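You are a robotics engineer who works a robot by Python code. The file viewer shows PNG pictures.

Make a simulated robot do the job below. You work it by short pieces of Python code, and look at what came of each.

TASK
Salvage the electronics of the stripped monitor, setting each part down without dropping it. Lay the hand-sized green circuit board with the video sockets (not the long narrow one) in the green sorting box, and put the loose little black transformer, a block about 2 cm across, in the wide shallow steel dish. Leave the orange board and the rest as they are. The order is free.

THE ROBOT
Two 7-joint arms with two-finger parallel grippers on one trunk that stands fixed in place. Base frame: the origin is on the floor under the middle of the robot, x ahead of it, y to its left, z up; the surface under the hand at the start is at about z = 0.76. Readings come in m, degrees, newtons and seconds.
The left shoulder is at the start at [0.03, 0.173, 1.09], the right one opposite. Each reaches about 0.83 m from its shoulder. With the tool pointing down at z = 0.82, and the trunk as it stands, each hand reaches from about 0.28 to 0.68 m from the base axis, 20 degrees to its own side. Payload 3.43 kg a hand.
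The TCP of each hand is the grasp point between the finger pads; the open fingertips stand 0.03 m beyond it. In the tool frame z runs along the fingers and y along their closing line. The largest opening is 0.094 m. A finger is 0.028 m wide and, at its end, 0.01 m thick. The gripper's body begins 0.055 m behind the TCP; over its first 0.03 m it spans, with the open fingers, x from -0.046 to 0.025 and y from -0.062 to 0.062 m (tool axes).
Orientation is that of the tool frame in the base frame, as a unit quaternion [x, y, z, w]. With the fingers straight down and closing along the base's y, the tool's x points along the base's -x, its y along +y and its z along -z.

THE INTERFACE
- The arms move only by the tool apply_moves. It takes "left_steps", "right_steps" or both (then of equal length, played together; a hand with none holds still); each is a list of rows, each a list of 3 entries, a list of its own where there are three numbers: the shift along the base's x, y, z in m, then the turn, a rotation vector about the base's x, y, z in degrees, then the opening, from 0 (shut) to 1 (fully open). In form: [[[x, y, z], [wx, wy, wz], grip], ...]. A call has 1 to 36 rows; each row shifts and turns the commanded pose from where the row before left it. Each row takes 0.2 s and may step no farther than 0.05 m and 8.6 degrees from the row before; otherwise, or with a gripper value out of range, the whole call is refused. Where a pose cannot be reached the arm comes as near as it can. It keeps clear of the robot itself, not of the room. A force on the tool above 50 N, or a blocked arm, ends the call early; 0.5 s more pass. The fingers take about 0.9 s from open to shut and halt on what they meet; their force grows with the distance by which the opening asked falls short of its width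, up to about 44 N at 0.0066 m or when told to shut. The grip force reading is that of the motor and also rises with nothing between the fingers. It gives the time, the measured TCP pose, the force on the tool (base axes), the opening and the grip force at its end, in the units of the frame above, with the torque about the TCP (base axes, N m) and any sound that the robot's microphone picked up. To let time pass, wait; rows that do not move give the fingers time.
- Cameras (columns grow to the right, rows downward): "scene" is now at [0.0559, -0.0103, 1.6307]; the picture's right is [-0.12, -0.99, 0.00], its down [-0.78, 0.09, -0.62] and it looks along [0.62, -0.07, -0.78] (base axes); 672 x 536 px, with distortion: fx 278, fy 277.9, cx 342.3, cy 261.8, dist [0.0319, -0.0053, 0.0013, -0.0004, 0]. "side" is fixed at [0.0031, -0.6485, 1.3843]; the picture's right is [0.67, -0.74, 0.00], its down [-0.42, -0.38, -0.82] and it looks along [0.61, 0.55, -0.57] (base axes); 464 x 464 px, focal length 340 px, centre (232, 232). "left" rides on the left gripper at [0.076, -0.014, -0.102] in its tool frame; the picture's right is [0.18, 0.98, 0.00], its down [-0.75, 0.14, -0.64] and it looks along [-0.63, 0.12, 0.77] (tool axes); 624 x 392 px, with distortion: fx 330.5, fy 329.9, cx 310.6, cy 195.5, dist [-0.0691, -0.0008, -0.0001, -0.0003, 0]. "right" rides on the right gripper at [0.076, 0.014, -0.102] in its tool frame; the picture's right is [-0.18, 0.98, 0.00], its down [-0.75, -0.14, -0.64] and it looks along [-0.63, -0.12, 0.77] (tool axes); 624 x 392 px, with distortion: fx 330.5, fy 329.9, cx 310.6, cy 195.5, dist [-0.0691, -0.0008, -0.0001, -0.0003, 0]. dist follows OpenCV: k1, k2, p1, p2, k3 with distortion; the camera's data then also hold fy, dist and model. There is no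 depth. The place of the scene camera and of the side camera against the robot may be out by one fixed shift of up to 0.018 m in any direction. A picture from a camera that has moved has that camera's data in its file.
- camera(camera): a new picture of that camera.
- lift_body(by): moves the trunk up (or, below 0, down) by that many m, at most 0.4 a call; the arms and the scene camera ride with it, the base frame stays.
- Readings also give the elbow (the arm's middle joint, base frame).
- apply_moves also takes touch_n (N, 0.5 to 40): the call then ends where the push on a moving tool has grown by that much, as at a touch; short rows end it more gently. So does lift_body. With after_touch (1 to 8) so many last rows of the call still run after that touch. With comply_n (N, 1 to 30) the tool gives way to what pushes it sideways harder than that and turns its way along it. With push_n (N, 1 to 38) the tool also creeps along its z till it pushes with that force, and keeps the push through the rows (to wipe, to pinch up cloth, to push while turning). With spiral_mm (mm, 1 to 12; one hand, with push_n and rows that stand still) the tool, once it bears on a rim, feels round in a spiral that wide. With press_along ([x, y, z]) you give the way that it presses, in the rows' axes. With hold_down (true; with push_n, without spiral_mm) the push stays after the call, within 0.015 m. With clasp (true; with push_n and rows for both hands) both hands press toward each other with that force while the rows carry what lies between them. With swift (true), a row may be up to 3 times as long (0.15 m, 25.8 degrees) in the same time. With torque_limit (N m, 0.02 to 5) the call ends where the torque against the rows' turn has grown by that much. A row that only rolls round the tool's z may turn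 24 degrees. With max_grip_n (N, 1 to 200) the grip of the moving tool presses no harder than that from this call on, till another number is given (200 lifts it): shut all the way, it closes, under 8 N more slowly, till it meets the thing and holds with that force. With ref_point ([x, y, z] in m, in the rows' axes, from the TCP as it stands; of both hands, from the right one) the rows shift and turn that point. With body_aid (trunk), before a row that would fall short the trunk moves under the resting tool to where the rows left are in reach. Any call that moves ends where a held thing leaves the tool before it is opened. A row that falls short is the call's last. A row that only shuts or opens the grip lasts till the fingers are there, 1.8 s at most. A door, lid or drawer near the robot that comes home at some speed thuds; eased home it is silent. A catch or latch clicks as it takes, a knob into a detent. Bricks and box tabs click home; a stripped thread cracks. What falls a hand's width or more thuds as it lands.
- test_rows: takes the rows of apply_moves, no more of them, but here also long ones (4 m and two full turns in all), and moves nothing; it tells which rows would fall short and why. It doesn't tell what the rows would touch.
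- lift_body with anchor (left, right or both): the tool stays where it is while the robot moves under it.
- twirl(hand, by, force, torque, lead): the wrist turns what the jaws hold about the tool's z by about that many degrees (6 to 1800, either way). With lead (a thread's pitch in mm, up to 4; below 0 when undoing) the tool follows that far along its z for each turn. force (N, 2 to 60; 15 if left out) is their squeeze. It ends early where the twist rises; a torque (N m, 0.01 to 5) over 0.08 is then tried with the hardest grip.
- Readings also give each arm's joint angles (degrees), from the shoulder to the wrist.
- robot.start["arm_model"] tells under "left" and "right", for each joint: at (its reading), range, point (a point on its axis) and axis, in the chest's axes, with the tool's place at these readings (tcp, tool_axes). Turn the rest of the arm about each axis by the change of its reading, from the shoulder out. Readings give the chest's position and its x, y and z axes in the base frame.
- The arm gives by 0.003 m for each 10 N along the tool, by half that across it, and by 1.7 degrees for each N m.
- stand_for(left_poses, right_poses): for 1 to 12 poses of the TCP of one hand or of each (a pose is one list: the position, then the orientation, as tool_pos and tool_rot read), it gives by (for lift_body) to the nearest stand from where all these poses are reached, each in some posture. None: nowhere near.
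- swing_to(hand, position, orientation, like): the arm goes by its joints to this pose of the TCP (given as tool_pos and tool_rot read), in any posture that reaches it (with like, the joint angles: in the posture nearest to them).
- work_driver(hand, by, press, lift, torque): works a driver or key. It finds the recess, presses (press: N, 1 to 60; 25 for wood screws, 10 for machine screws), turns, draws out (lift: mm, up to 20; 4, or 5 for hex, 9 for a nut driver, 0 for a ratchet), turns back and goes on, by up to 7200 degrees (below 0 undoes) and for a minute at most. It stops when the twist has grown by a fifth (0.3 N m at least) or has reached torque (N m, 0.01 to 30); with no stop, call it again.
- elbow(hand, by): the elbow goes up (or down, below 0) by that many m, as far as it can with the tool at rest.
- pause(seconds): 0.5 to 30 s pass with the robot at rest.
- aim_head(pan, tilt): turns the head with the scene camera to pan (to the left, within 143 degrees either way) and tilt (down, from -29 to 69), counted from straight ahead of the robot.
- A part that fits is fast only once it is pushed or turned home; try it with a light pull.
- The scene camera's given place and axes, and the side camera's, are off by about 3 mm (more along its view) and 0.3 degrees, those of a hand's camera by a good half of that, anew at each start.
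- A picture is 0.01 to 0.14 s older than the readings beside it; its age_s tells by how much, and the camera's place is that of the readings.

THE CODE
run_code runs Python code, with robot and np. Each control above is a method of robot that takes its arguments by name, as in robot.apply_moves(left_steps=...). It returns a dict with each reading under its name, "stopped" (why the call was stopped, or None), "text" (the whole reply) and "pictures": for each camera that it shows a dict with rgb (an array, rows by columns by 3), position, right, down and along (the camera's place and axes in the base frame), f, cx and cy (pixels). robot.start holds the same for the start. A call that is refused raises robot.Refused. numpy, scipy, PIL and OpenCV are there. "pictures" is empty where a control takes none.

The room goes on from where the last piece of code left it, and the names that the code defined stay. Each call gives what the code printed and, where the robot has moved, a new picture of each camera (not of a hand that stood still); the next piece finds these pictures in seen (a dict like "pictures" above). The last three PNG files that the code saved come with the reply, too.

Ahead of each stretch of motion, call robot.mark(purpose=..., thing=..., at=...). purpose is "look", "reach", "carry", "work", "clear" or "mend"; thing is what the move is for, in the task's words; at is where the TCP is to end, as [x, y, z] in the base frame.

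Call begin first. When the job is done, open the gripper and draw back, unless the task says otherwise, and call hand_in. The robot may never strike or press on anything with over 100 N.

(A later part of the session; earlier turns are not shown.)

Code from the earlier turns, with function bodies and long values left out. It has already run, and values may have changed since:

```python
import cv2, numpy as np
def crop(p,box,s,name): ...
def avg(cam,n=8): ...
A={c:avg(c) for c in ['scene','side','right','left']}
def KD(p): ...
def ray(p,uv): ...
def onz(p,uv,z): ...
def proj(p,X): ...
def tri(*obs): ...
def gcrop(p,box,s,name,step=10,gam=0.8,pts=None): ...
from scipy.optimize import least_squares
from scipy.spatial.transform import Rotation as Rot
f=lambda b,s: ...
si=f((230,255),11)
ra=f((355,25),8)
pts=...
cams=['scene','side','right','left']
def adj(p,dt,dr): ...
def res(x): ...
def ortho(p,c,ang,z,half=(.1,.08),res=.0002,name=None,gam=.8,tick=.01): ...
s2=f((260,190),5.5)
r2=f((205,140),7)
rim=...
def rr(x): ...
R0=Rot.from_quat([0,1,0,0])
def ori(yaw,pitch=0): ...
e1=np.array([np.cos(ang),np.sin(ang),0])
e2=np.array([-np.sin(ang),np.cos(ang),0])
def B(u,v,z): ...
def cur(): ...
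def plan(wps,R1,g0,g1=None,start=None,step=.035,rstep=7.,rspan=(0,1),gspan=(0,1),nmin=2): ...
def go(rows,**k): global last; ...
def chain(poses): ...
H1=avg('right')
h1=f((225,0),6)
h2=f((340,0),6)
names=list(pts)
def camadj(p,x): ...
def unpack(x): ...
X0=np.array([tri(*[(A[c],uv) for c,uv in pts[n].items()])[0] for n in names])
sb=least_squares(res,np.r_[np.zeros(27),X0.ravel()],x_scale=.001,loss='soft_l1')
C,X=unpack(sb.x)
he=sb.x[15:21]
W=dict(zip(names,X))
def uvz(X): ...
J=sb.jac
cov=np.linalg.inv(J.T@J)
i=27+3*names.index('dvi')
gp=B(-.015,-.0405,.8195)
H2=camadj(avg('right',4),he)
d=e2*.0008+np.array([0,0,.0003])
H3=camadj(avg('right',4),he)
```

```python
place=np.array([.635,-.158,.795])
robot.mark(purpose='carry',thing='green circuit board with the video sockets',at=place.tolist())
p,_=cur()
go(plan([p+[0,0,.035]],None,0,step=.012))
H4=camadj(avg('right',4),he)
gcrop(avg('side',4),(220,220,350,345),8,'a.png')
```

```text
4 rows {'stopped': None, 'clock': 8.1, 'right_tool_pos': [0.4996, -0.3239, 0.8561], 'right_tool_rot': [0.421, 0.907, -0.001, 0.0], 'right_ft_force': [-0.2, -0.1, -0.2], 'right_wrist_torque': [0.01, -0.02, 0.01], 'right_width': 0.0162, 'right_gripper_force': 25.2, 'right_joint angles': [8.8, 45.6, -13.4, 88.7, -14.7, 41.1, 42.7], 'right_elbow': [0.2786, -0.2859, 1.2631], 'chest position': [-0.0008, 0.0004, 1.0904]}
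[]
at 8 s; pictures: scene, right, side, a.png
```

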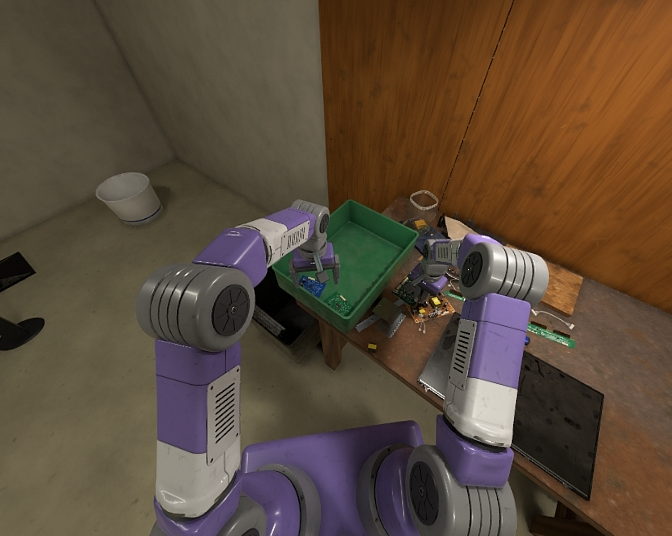

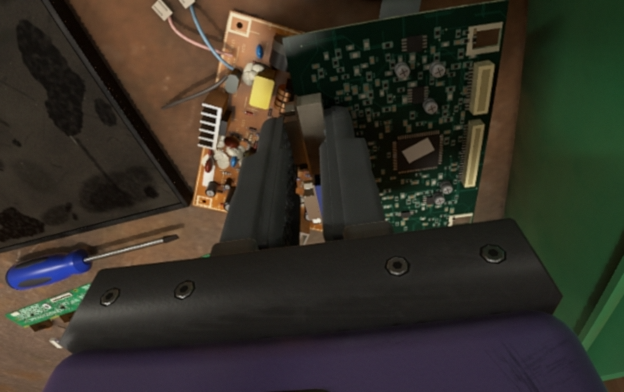

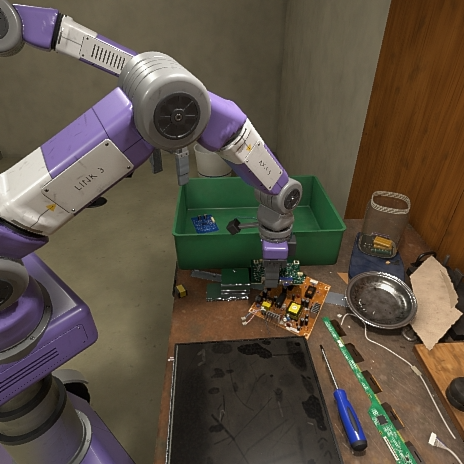

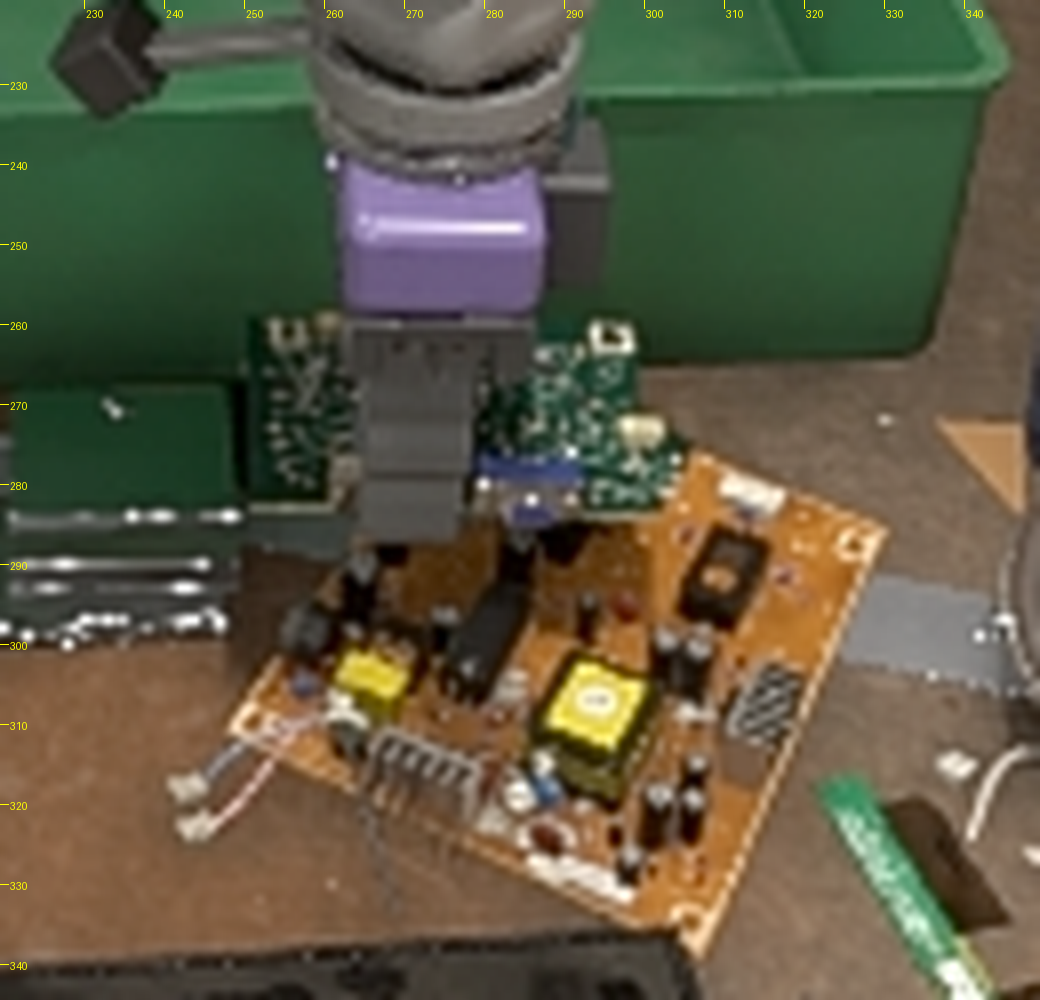

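```python
place=np.array([.640,-.160,.793]);p,_=cur()
dxy=place-p;dxy[2]=0
wp=[np.r_[p[:2],.915],np.r_[(p+.15*dxy)[:2],.948],np.r_[(p+.85*dxy)[:2],.948],np.r_[place[:2],.915],np.r_[place[:2],.835]]
rows=plan(wp,ori(-47),0,step=.03)
t=robot.test_rows(right_steps=rows+[[[0,0,-.045],[0,0,0],0]])['text'];print(t)
if 'short' not in t or 'no row' in t.lower():
    robot.mark(purpose='carry',thing='green circuit board with the video sockets',at=place.tolist())
    go(rows)
```

```text
every row is in reach
19 rows {'stopped': None, 'clock': 12.4, 'right_tool_pos': [0.6382, -0.1587, 0.8339], 'right_tool_rot': [0.401, 0.916, 0.003, 0.002], 'right_ft_force': [-0.5, -1.0, -1.1], 'right_wrist_torque': [0.0, 0.05, -0.02], 'right_width': 0.0162, 'right_gripper_force': 26.0, 'right_joint angles': [-2.8, 77.0, -10.3, 38.1, -10.8, 65.3, 52.3], 'right_elbow': [0.3525, -0.1763, 1.1288], 'chest position': [-0.0008, 0.0004, 1.0904]}
[]
at 12 s; pictures: scene, right, side
```

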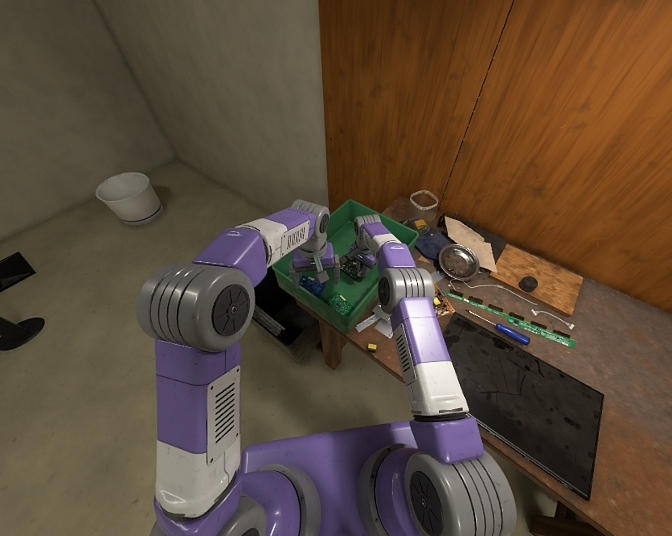

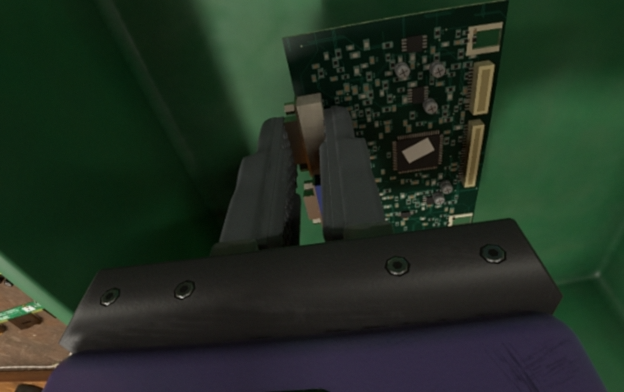

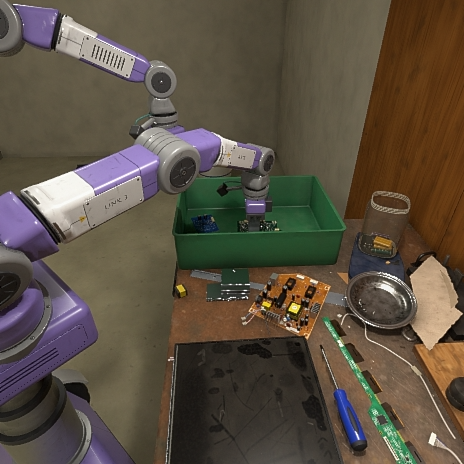

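```python
S2={c:adj(avg(c,6),sb.x[3+6*i:6+6*i]+sb.x[:3],sb.x[6+6*i:9+6*i]) for i,c in enumerate(['scene','side'])}
go([[[0,0,-.01],[0,0,0],0]]*3+[[[0,0,-.002],[0,0,0],0]]*8,touch_n=3)
```

```text
11 rows {'stopped': "stopped in row 10 (right hand): the force on the tool changed by as much as was asked; the commanded pose now lies on the row's line, as far along as the tool got", 'clock': 15.4, 'right_tool_pos': [0.6394, -0.1574, 0.7958], 'right_tool_rot': [0.401, 0.916, 0.003, 0.001], 'right_ft_force': [-0.7, -0.1, 1.8], 'right_wrist_torque': [0.04, 0.06, 0.01], 'right_width': 0.0162, 'right_gripper_force': 26.0, 'right_joint angles': [-1.2, 82.7, -10.3, 33.0, -10.7, 64.5, 51.8], 'right_elbow': [0.3557, -0.1762, 1.0947], 'chest position': [-0.0009, 0.0004, 1.0904]}
[]
at 15 s; pictures: scene, right, side
```

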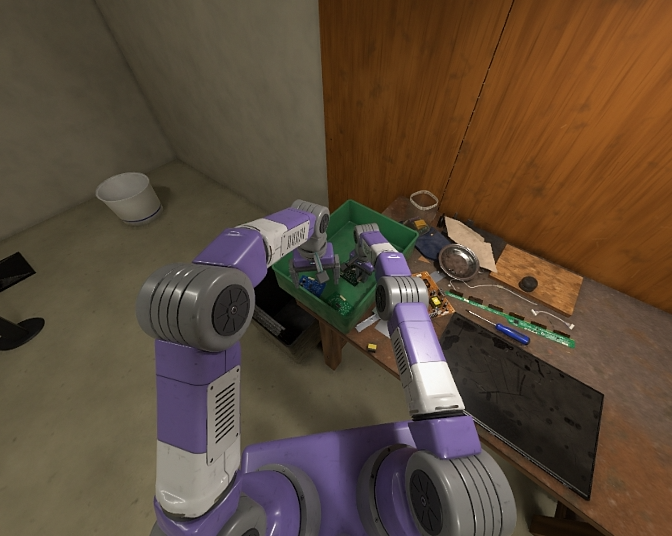

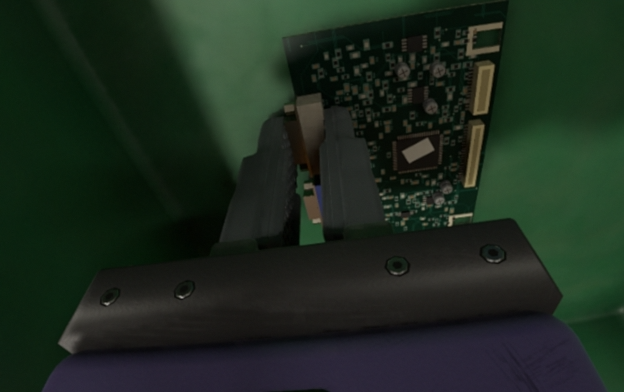

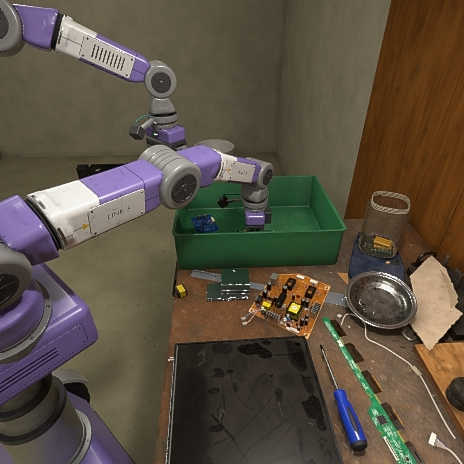

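```python
def rr(x):
    c,s_=np.cos(x[5]),np.sin(x[5]);o=[]
    for k in rim:
        for uv in rim[k]:
            d=onz(C[k],uv,x[2])[:2]-x[:2];o.append((np.hypot((c*d[0]+s_*d[1])/x[3],(-s_*d[0]+c*d[1])/x[4])-1)*.08)
    return np.array(o)
s=least_squares(rr,[.65,-.52,.79,.09,.075,.5]);print('dish',s.x,np.abs(s.fun).max());dish=s.x
ortho(S2['scene'],dish,0,.765,half=(.13,.13),res=.0003,name='a.png',tick=.02)
T=W['trafo'].copy();yawT=-17;fw=np.array([np.cos(np.radians(yawT)),np.sin(np.radians(yawT)),0])
Rt=ori(yawT,27);tg=np.r_[T[:2],.796]-.010*fw;th=tg+[0,0,.04]
p,_=cur()
wp=[np.r_[p[:2],.90],[.615,-.18,.945],[.47,-.215,.945],[.39,-.175,.89],th]
rows=plan(wp,Rt,.4,.55,step=.04,rspan=(.25,.95),gspan=(.3,.8))
print(robot.test_rows(right_steps=rows+[[[0,0,-.04],[0,0,0],.55]])['text'])
rc=[onz(C['scene'],s2(*uv),.88) for uv in [(476,716),(62,425),(495,50),(876,238)]]
walls=np.array([a+(b-a)*t-[0,0,h] for a,b in zip(rc,rc[1:]+rc[:1]) for t in np.linspace(0,1,60) for h in np.linspace(0,.11,12)])
def boxpts(lo,hi): return np.array(np.meshgrid(*[np.linspace(a,b,7) for a,b in zip(lo,hi)])).reshape(3,-1).T
hand=np.vstack([boxpts((-.014,-.04,-.055),(.014,.04,.03)),boxpts((-.05,-.062,-.13),(.03,.062,-.055)),boxpts((.055,-.012,-.135),(.105,.04,-.08)),boxpts((-.05,-.055,-.25),(.05,.055,-.13))])
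lh=R0.apply(hand*[1,-1,1])+robot.start['left_tool_pos']
from scipy.spatial import cKDTree
tw,tl=cKDTree(walls),cKDTree(lh)
def clear(rows,start=None):
    p,R=start or cur();o=[]
    for a,b,g in rows:
        p=p+a;R=Rot.from_rotvec(b,degrees=True)*R;h=R.apply(hand)+p;o.append((int(1000*tw.query(h)[0].min()),int(1000*tl.query(h)[0].min())))
    print(o)
clear(rows);rows_out=rows
```

```text
dish [ 0.6536 -0.5289  0.7956  0.0915  0.0772 -0.0544] 0.007185936240737156
every row is in reach
[(27, 86), (27, 79), (37, 75), (51, 71), (51, 50), (43, 33), (35, 22), (33, 33), (33, 45), (34, 64), (45, 78), (50, 81), (48, 82), (49, 79), (49, 74), (48, 75), (46, 78), (39, 81)]
at 15 s; pictures: scene, side, a.png
```

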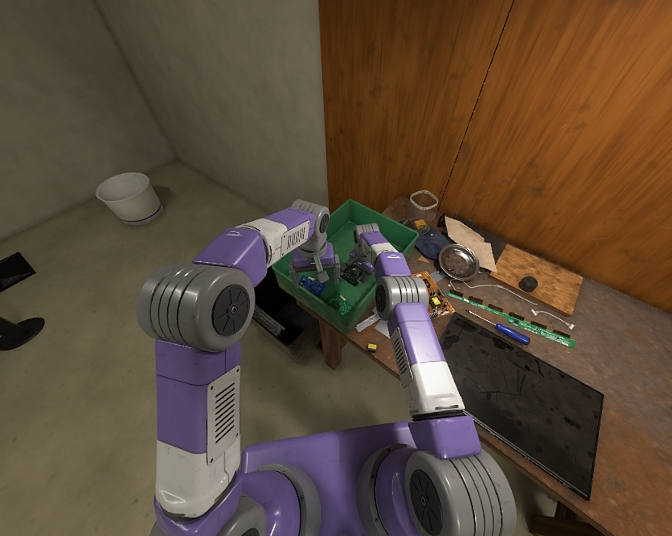

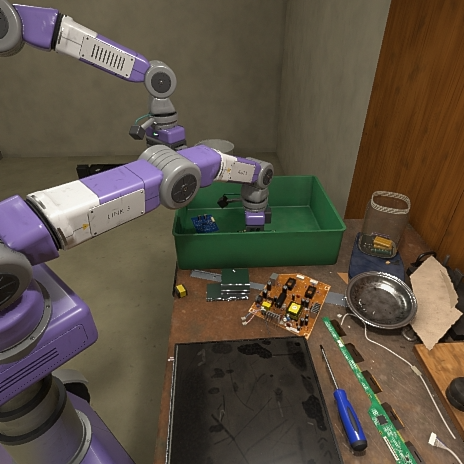

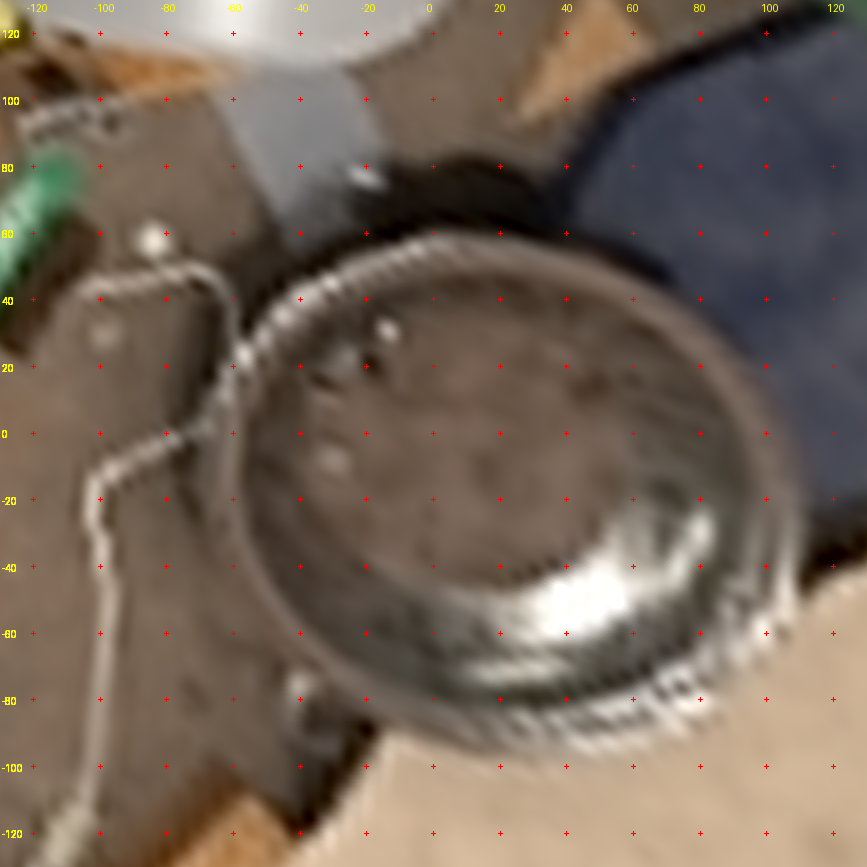

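```python
p,_=cur()
wp=[np.r_[p[:2],.90],[.625,-.195,.947],[.48,-.235,.945],[.39,-.18,.89],th]
rows=plan(wp,Rt,.36,.55,step=.04,rspan=(.25,.95),gspan=(.3,.8));clear(rows)
t=robot.test_rows(right_steps=rows+[[[0,0,-.04],[0,0,0],.55]])['text'];print(t)
assert 'every row' in t
robot.mark(purpose='clear',thing='green circuit board with the video sockets',at=[float(p[0]),float(p[1]),.90])
go([[[0,0,0],[0,0,0],.36]])
robot.mark(purpose='reach',thing='little black transformer',at=tg.tolist())
go(rows)
H5=camadj(avg('right',6),he)
ortho(H5,T,np.radians(yawT),.7796,half=(.05,.05),res=.0001,name='a.png')
gcrop(H5,(235,20,385,170),6,'b.png',gam=.7,pts=T)
```

```text
[(27, 87), (27, 80), (34, 75), (51, 75), (51, 56), (46, 43), (40, 44), (35, 42), (34, 53), (35, 65), (37, 83), (51, 94), (56, 95), (55, 93), (53, 88), (52, 82), (51, 76), (48, 77), (46, 78), (39, 81)]
every row is in reach
1 rows {'stopped': None, 'clock': 16.2, 'right_tool_pos': [0.64, -0.1583, 0.7963], 'right_tool_rot': [0.401, 0.916, 0.003, 0.001], 'right_ft_force': [-0.6, -0.7, 0.3], 'right_wrist_torque': [-0.01, 0.04, 0.02], 'right_width': 0.0339, 'right_gripper_force': 0.1, 'right_joint angles': [-1.2, 83.1, -10.2, 32.0, -10.6, 65.1, 51.6], 'right_elbow': [0.353, -0.1748, 1.0933], 'chest position': [-0.0008, 0.0004, 1.0904]}
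[]
20 rows {'stopped': None, 'clock': 20.6, 'right_tool_pos': [0.364, -0.1461, 0.8365], 'right_tool_rot': [0.144, 0.962, -0.036, 0.228], 'right_ft_force': [1.0, -0.2, -0.4], 'right_wrist_torque': [-0.01, -0.02, 0.0], 'right_width': 0.0501, 'right_gripper_force': 0.0, 'right_joint angles': [-60.2, 67.6, -56.4, 143.5, -29.1, -28.9, 73.7], 'right_elbow': [0.2063, 0.0254, 1.2728], 'chest position': [-0.0008, 0.0004, 1.0902]}
[]
at 21 s; pictures: scene, right, side, a.png, b.png
```

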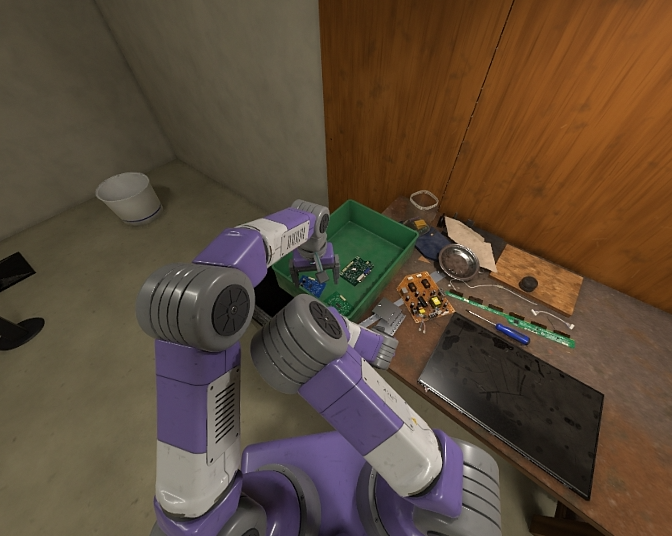

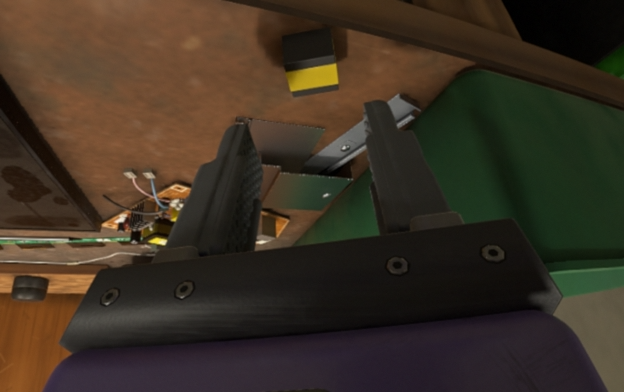

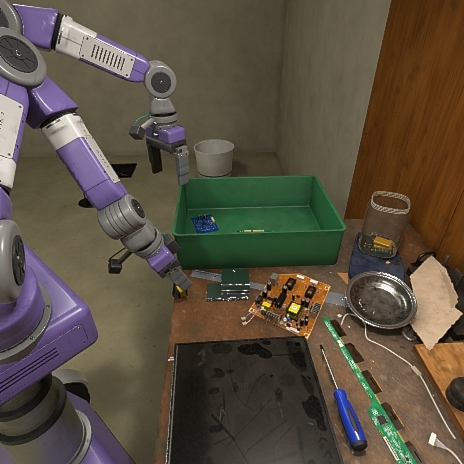

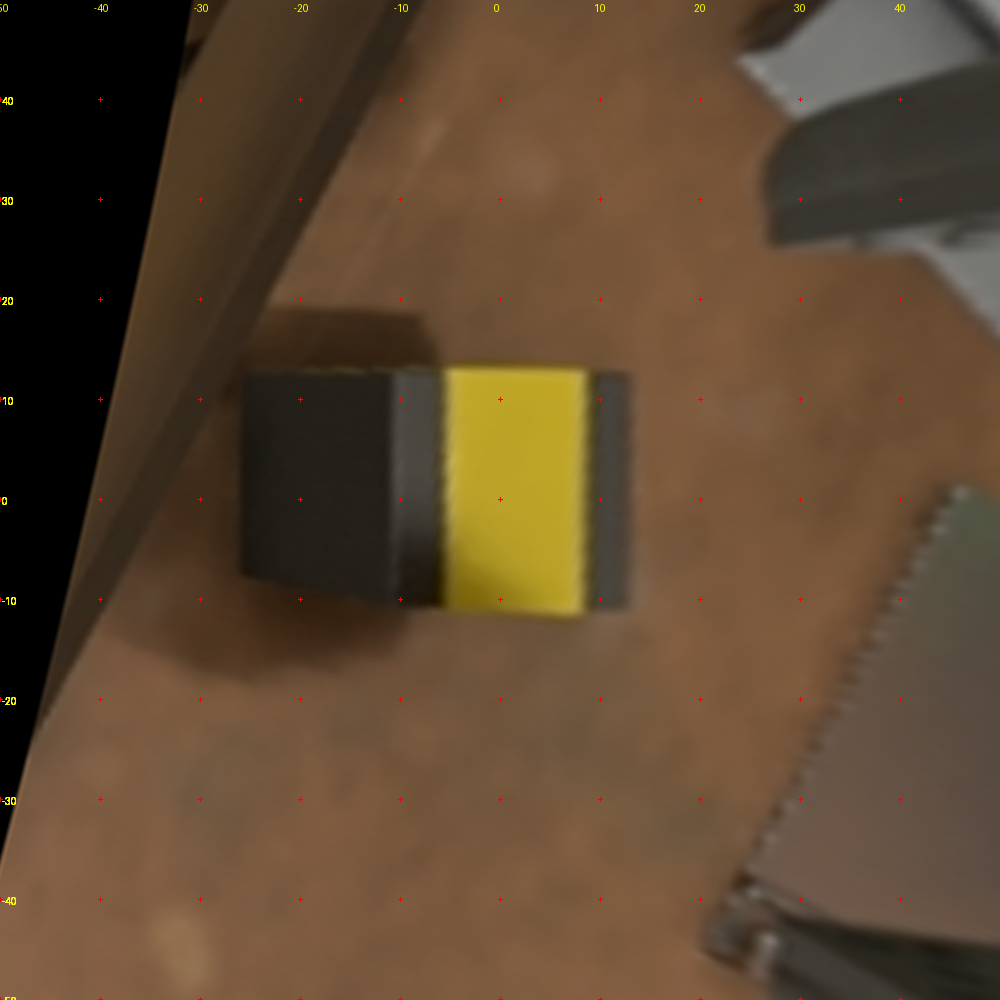

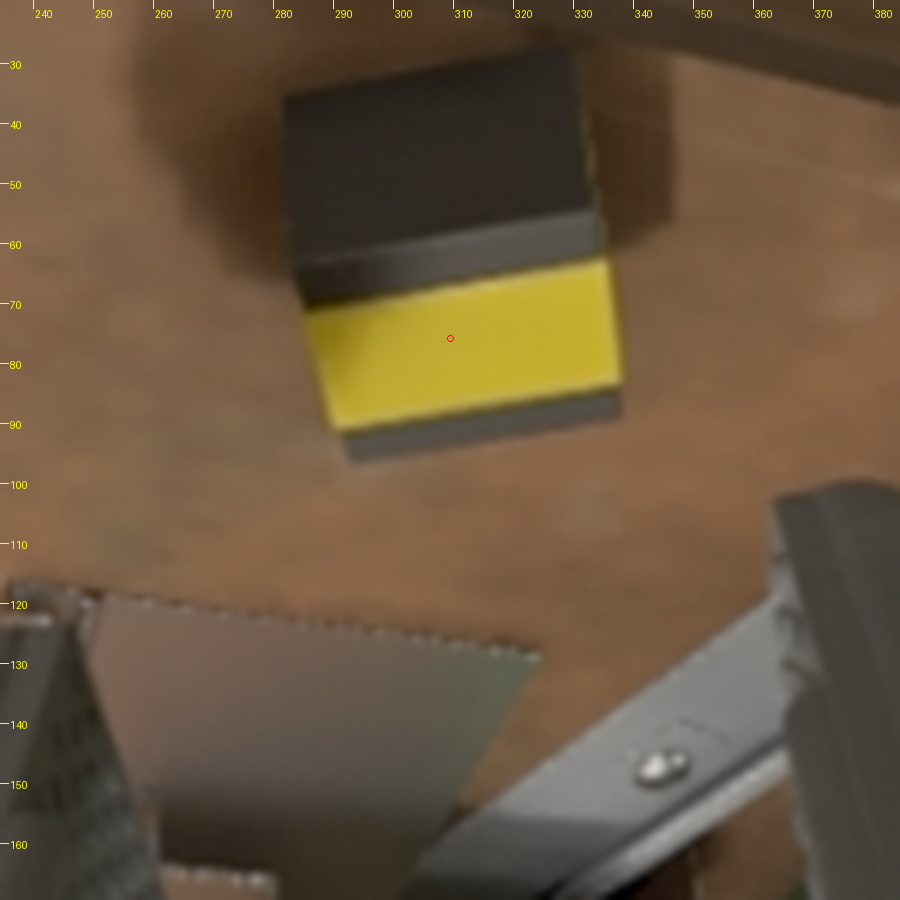

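```python
lat=np.array([-fw[1],fw[0],0]);Tc=T+.0012*fw+.001*lat
tg=np.r_[Tc[:2],.7965]-.011*fw
rows=plan([tg],None,.55,.48,step=.014)
t=robot.test_rows(right_steps=rows)['text'];print(t);clear(rows)
assert 'every row' in t
robot.mark(purpose='reach',thing='little black transformer',at=tg.tolist())
go(rows,touch_n=3)
p,_=cur();print(tg-p,(tg-p)@lat)
if np.linalg.norm(tg-p)<.005:
    go([[(lat*((tg-p)@lat)).tolist(),[0,0,0],.38],[[0,0,0],[0,0,0],0]],max_grip_n=20)
```

```text
every row is in reach
[(35, 83), (28, 86), (27, 91), (26, 95)]
4 rows {'stopped': None, 'clock': 22.7, 'right_tool_pos': [0.3656, -0.1387, 0.7972], 'right_tool_rot': [0.144, 0.961, -0.036, 0.232], 'right_ft_force': [0.4, 0.4, -0.4], 'right_wrist_torque': [0.02, 0.0, 0.01], 'right_width': 0.0463, 'right_gripper_force': 0.0, 'right_joint angles': [-58.1, 76.6, -51.8, 140.7, -22.0, -33.9, 73.7], 'right_elbow': [0.2242, 0.0483, 1.2255], 'chest position': [-0.0008, 0.0004, 1.0902]}
[]
[-0.0009 -0.0034 -0.0007] -0.003489845597274459
2 rows {'stopped': None, 'clock': 24.7, 'right_tool_pos': [0.3641, -0.1428, 0.7959], 'right_tool_rot': [0.144, 0.961, -0.037, 0.232], 'right_ft_force': [0.7, 0.0, -0.2], 'right_wrist_torque': [-0.02, -0.01, -0.03], 'right_width': 0.0232, 'right_gripper_force': 16.9, 'right_joint angles': [-57.6, 76.9, -52.0, 141.1, -22.0, -34.7, 73.3], 'right_elbow': [0.2255, 0.0471, 1.2264], 'chest position': [-0.0008, 0.0004, 1.0902]}
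[]
at 25 s; pictures: scene, right, side
```

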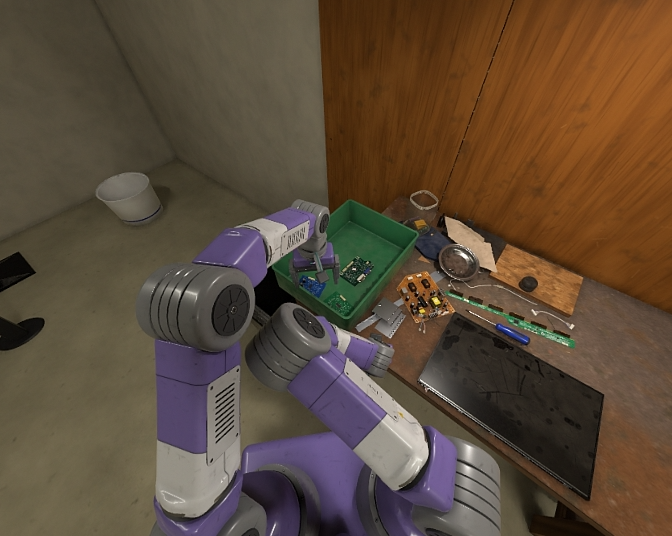

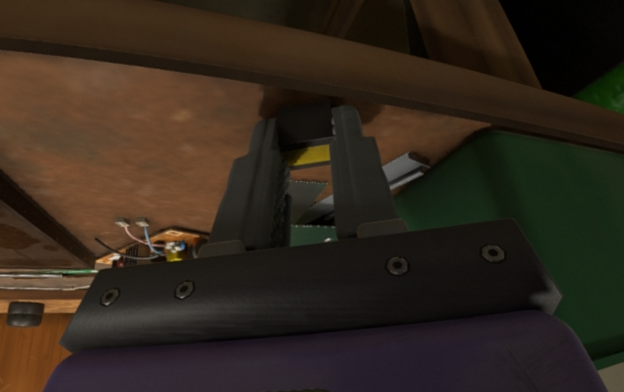

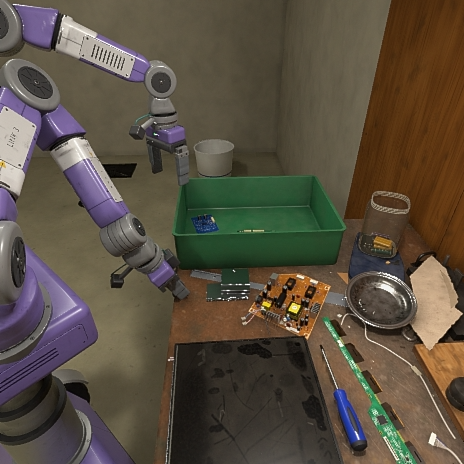

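```python
p,_=cur();dp=np.array([.638,-.518,.798]);Rd=ori(-29,27)
wp=[p+[.003,-.004,.035],[.42,-.24,.872],[.595,-.475,.872],dp+[0,0,.03]]
rows=plan(wp,Rd,0,step=.035,rspan=(.1,.9));clear(rows)
t=robot.test_rows(right_steps=rows+[[[0,0,-.035],[0,0,0],0]])['text'];print(t)
assert 'every row' in t
robot.mark(purpose='carry',thing='little black transformer',at=dp.tolist())
go(rows)
gcrop(avg('side',4),(320,230,440,345),8,'a.png')
```

```text
[(27, 91), (31, 84), (39, 80), (49, 78), (56, 86), (65, 104), (73, 124), (79, 141), (86, 158), (92, 176), (98, 197), (103, 212), (108, 229), (112, 248), (115, 266), (117, 284), (117, 299), (113, 311), (107, 323), (105, 332), (105, 339)]
every row is in reach
21 rows {'stopped': None, 'clock': 29.4, 'right_tool_pos': [0.6368, -0.5194, 0.8304], 'right_tool_rot': [0.24, 0.943, -0.058, 0.225], 'right_ft_force': [0.9, -0.6, -0.9], 'right_wrist_torque': [0.02, 0.0, 0.03], 'right_width': 0.0232, 'right_gripper_force': 16.9, 'right_joint angles': [35.9, 70.4, 18.3, 36.7, -44.9, 41.1, 14.9], 'right_elbow': [0.295, -0.364, 1.1017], 'chest position': [-0.0008, 0.0004, 1.0909]}
[]
at 29 s; pictures: scene, right, side, a.png
```

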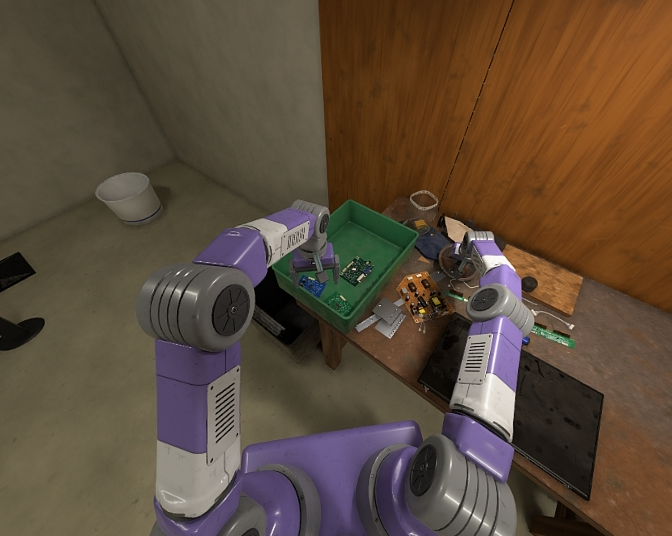

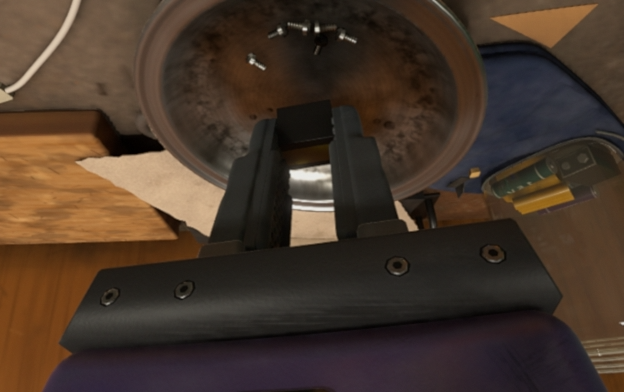

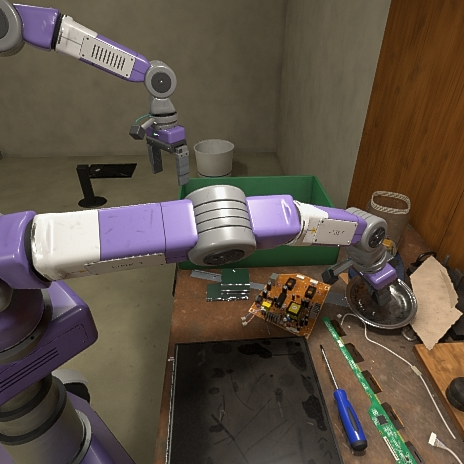

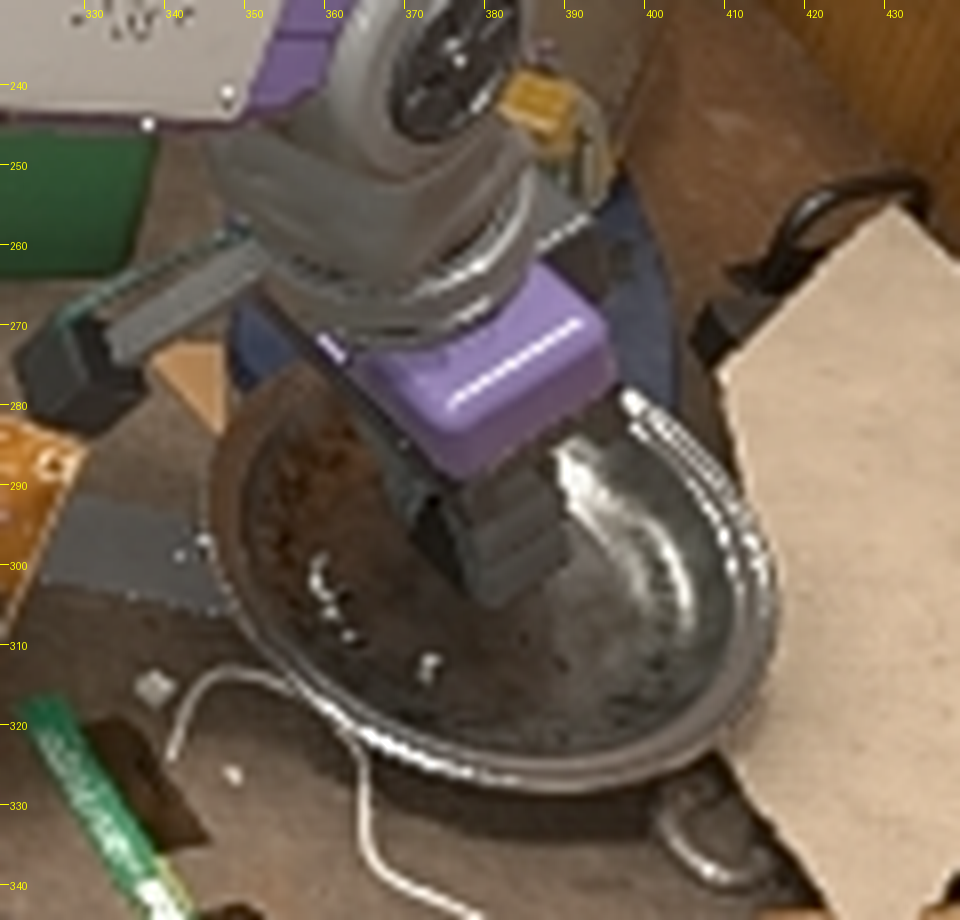

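```python
H6=camadj(avg('right',4),he)
for a,b in [((256,63),r2(419,272)),((346,37),r2(619,304)),((320,42),r2(570,290))]: print(tri((H6,a),(C['right'],b)))
p,R=cur();fw2=np.array([np.cos(np.radians(-29)),np.sin(np.radians(-29)),0])
ortho(H6,p+.011*fw2,np.radians(-29),.765,half=(.07,.07),res=.00016,name='a.png')
print(robot.test_rows(right_steps=[[(.01*fw2+[0,0,-.04]).tolist(),[0,0,0],0]])['text'])
```

```text
(array([ 0.6212, -0.5312,  0.7713]), [0.3, 0.3])
(array([ 0.6345, -0.4921,  0.7742]), [0.2, 0.2])
(array([ 0.6277, -0.5007,  0.7762]), [0.3, 0.3])
right hand would fall short: row 1 (row 1: the arm is stretched; short by 0.008 m and 0.0 degrees; the last pose is in reach with the trunk moved by -0.05 m; with body_aid the robot looks for a place from which the rows are in reach)
at 29 s; pictures: scene, side, a.png
```

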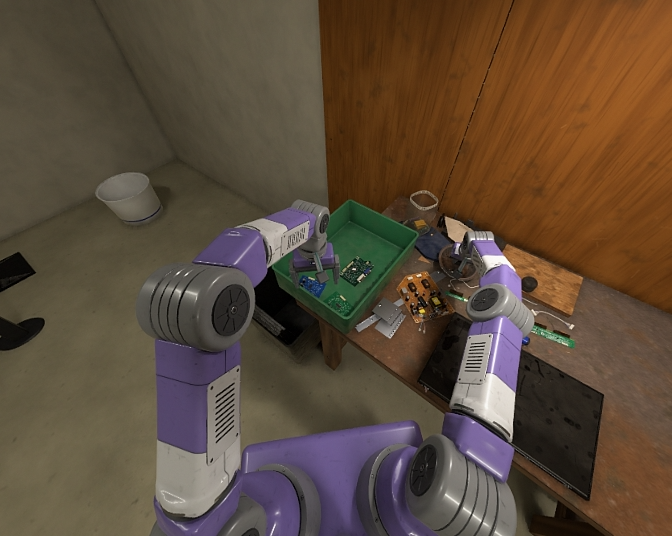

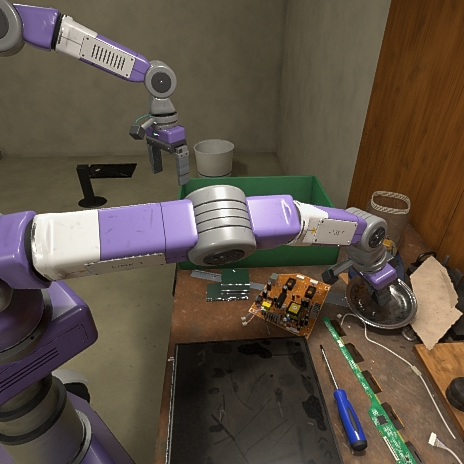

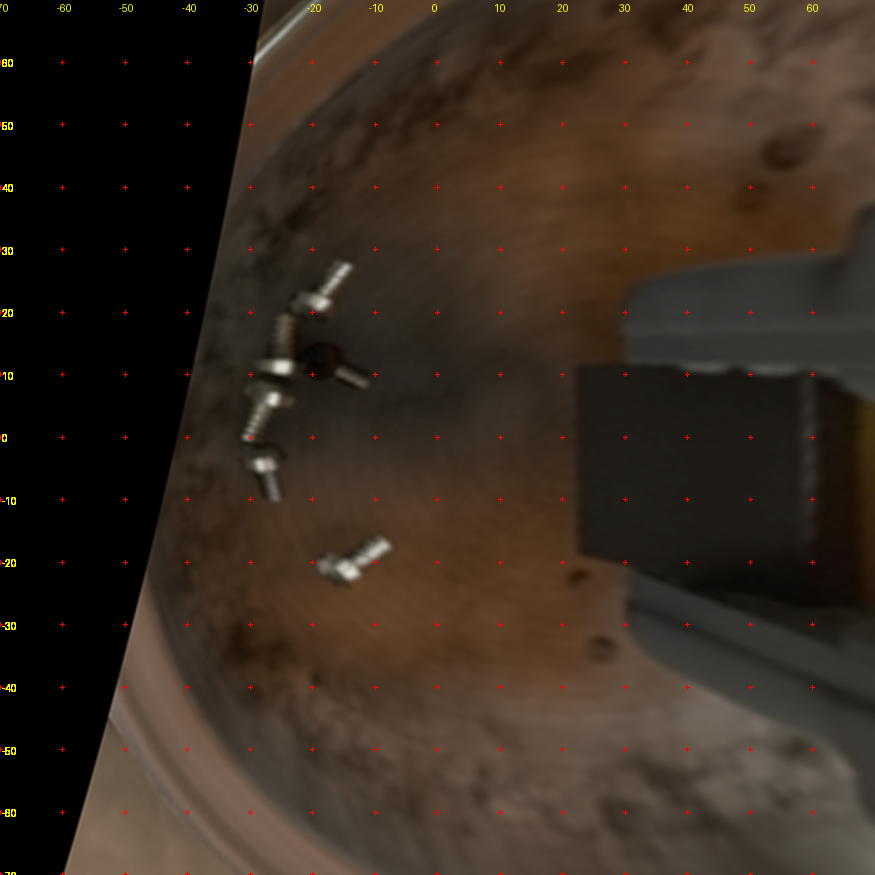

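```python
for a,z in [(.007,-.030),(.007,-.034),(.006,-.034),(.005,-.034),(.004,-.035)]:
    print(a,z,robot.test_rows(right_steps=[[(a*fw2+[0,0,z]).tolist(),[0,0,0],0]])['text'])
```

```text
0.007 -0.03 every row is in reach
0.007 -0.034 every row is in reach
0.006 -0.034 every row is in reach
0.005 -0.034 every row is in reach
0.004 -0.035 every row is in reach
at 29 s; pictures: scene, side
```

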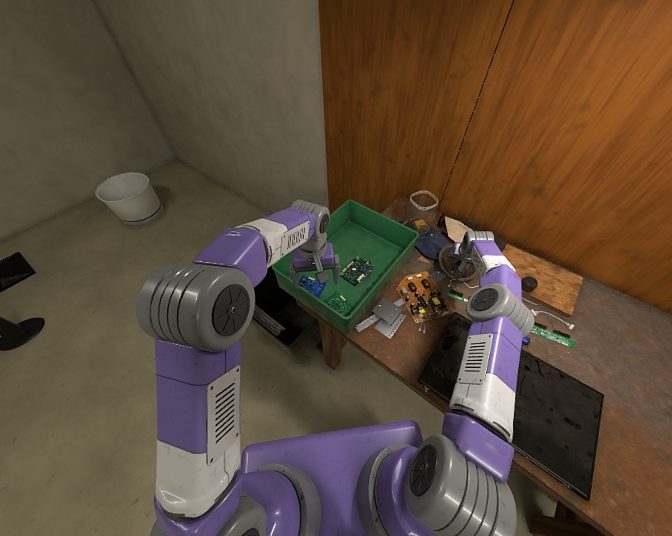

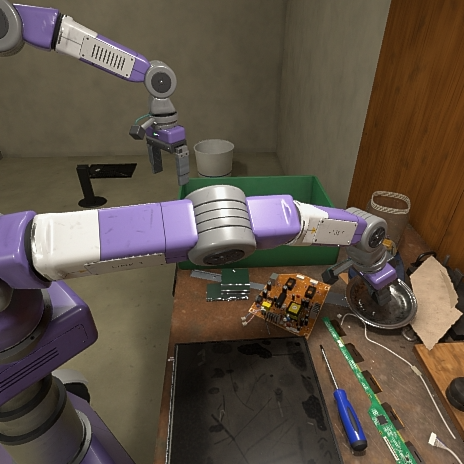

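```python
p,_=cur()
robot.mark(purpose='carry',thing='little black transformer',at=(p+.007*fw2+[0,0,-.03]).tolist())
go([[(.0035*fw2+[0,0,-.008]).tolist(),[0,0,0],0]]*2+[[[0,0,-.002],[0,0,0],0]]*10,touch_n=3)
```

```text
12 rows {'stopped': "stopped in row 3 (right hand): the force on the tool changed by as much as was asked; the commanded pose now lies on the row's line, as far along as the tool got", 'clock': 30.8, 'right_tool_pos': [0.6442, -0.5204, 0.8199], 'right_tool_rot': [0.24, 0.943, -0.058, 0.225], 'right_ft_force': [-0.6, 0.8, 1.0], 'right_wrist_torque': [0.0, -0.02, 0.02], 'right_width': 0.0232, 'right_gripper_force': 16.7, 'right_joint angles': [34.9, 75.9, 19.7, 26.7, -43.6, 44.3, 10.5], 'right_elbow': [0.2971, -0.3526, 1.0741], 'chest position': [-0.001, 0.0006, 1.0909]}
[]
at 31 s; pictures: scene, right, side
```

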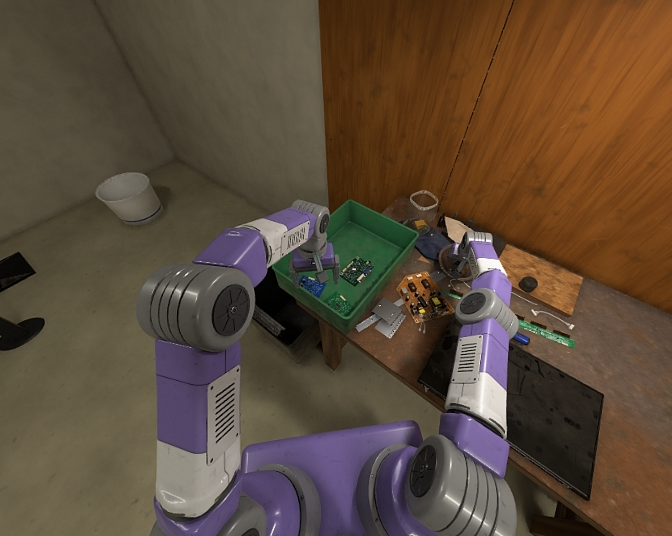

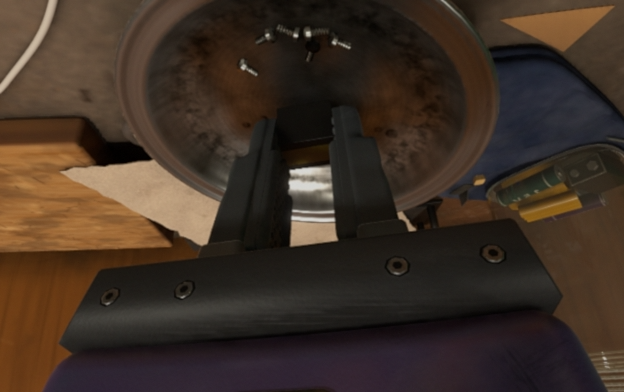

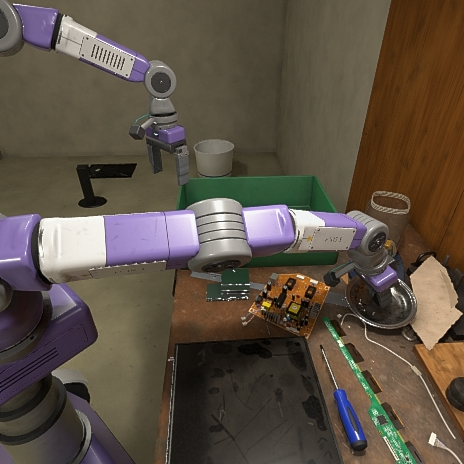

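```python
Fs=[]
for i in range(12):
    r=robot.camera(camera='right')
    if 'right_ft_force' in r: Fs.append(r['right_ft_force']+r['right_wrist_torque'])
print(np.mean(Fs,0) if Fs else r.keys(), np.std(Fs,0) if Fs else '')
H7=camadj(avg('right',4),he)
gcrop(H7,(200,0,440,150),5,'a.png',gam=.6);gcrop(H6,(200,0,440,150),5,'b.png',gam=.6)
gcrop(S2['side'],(340,260,420,335),12,'c.png')
```

```text
dict_keys(['stopped', 'text', 'taken', 'pictures'])
at 37 s; pictures: a.png, b.png, c.png
```

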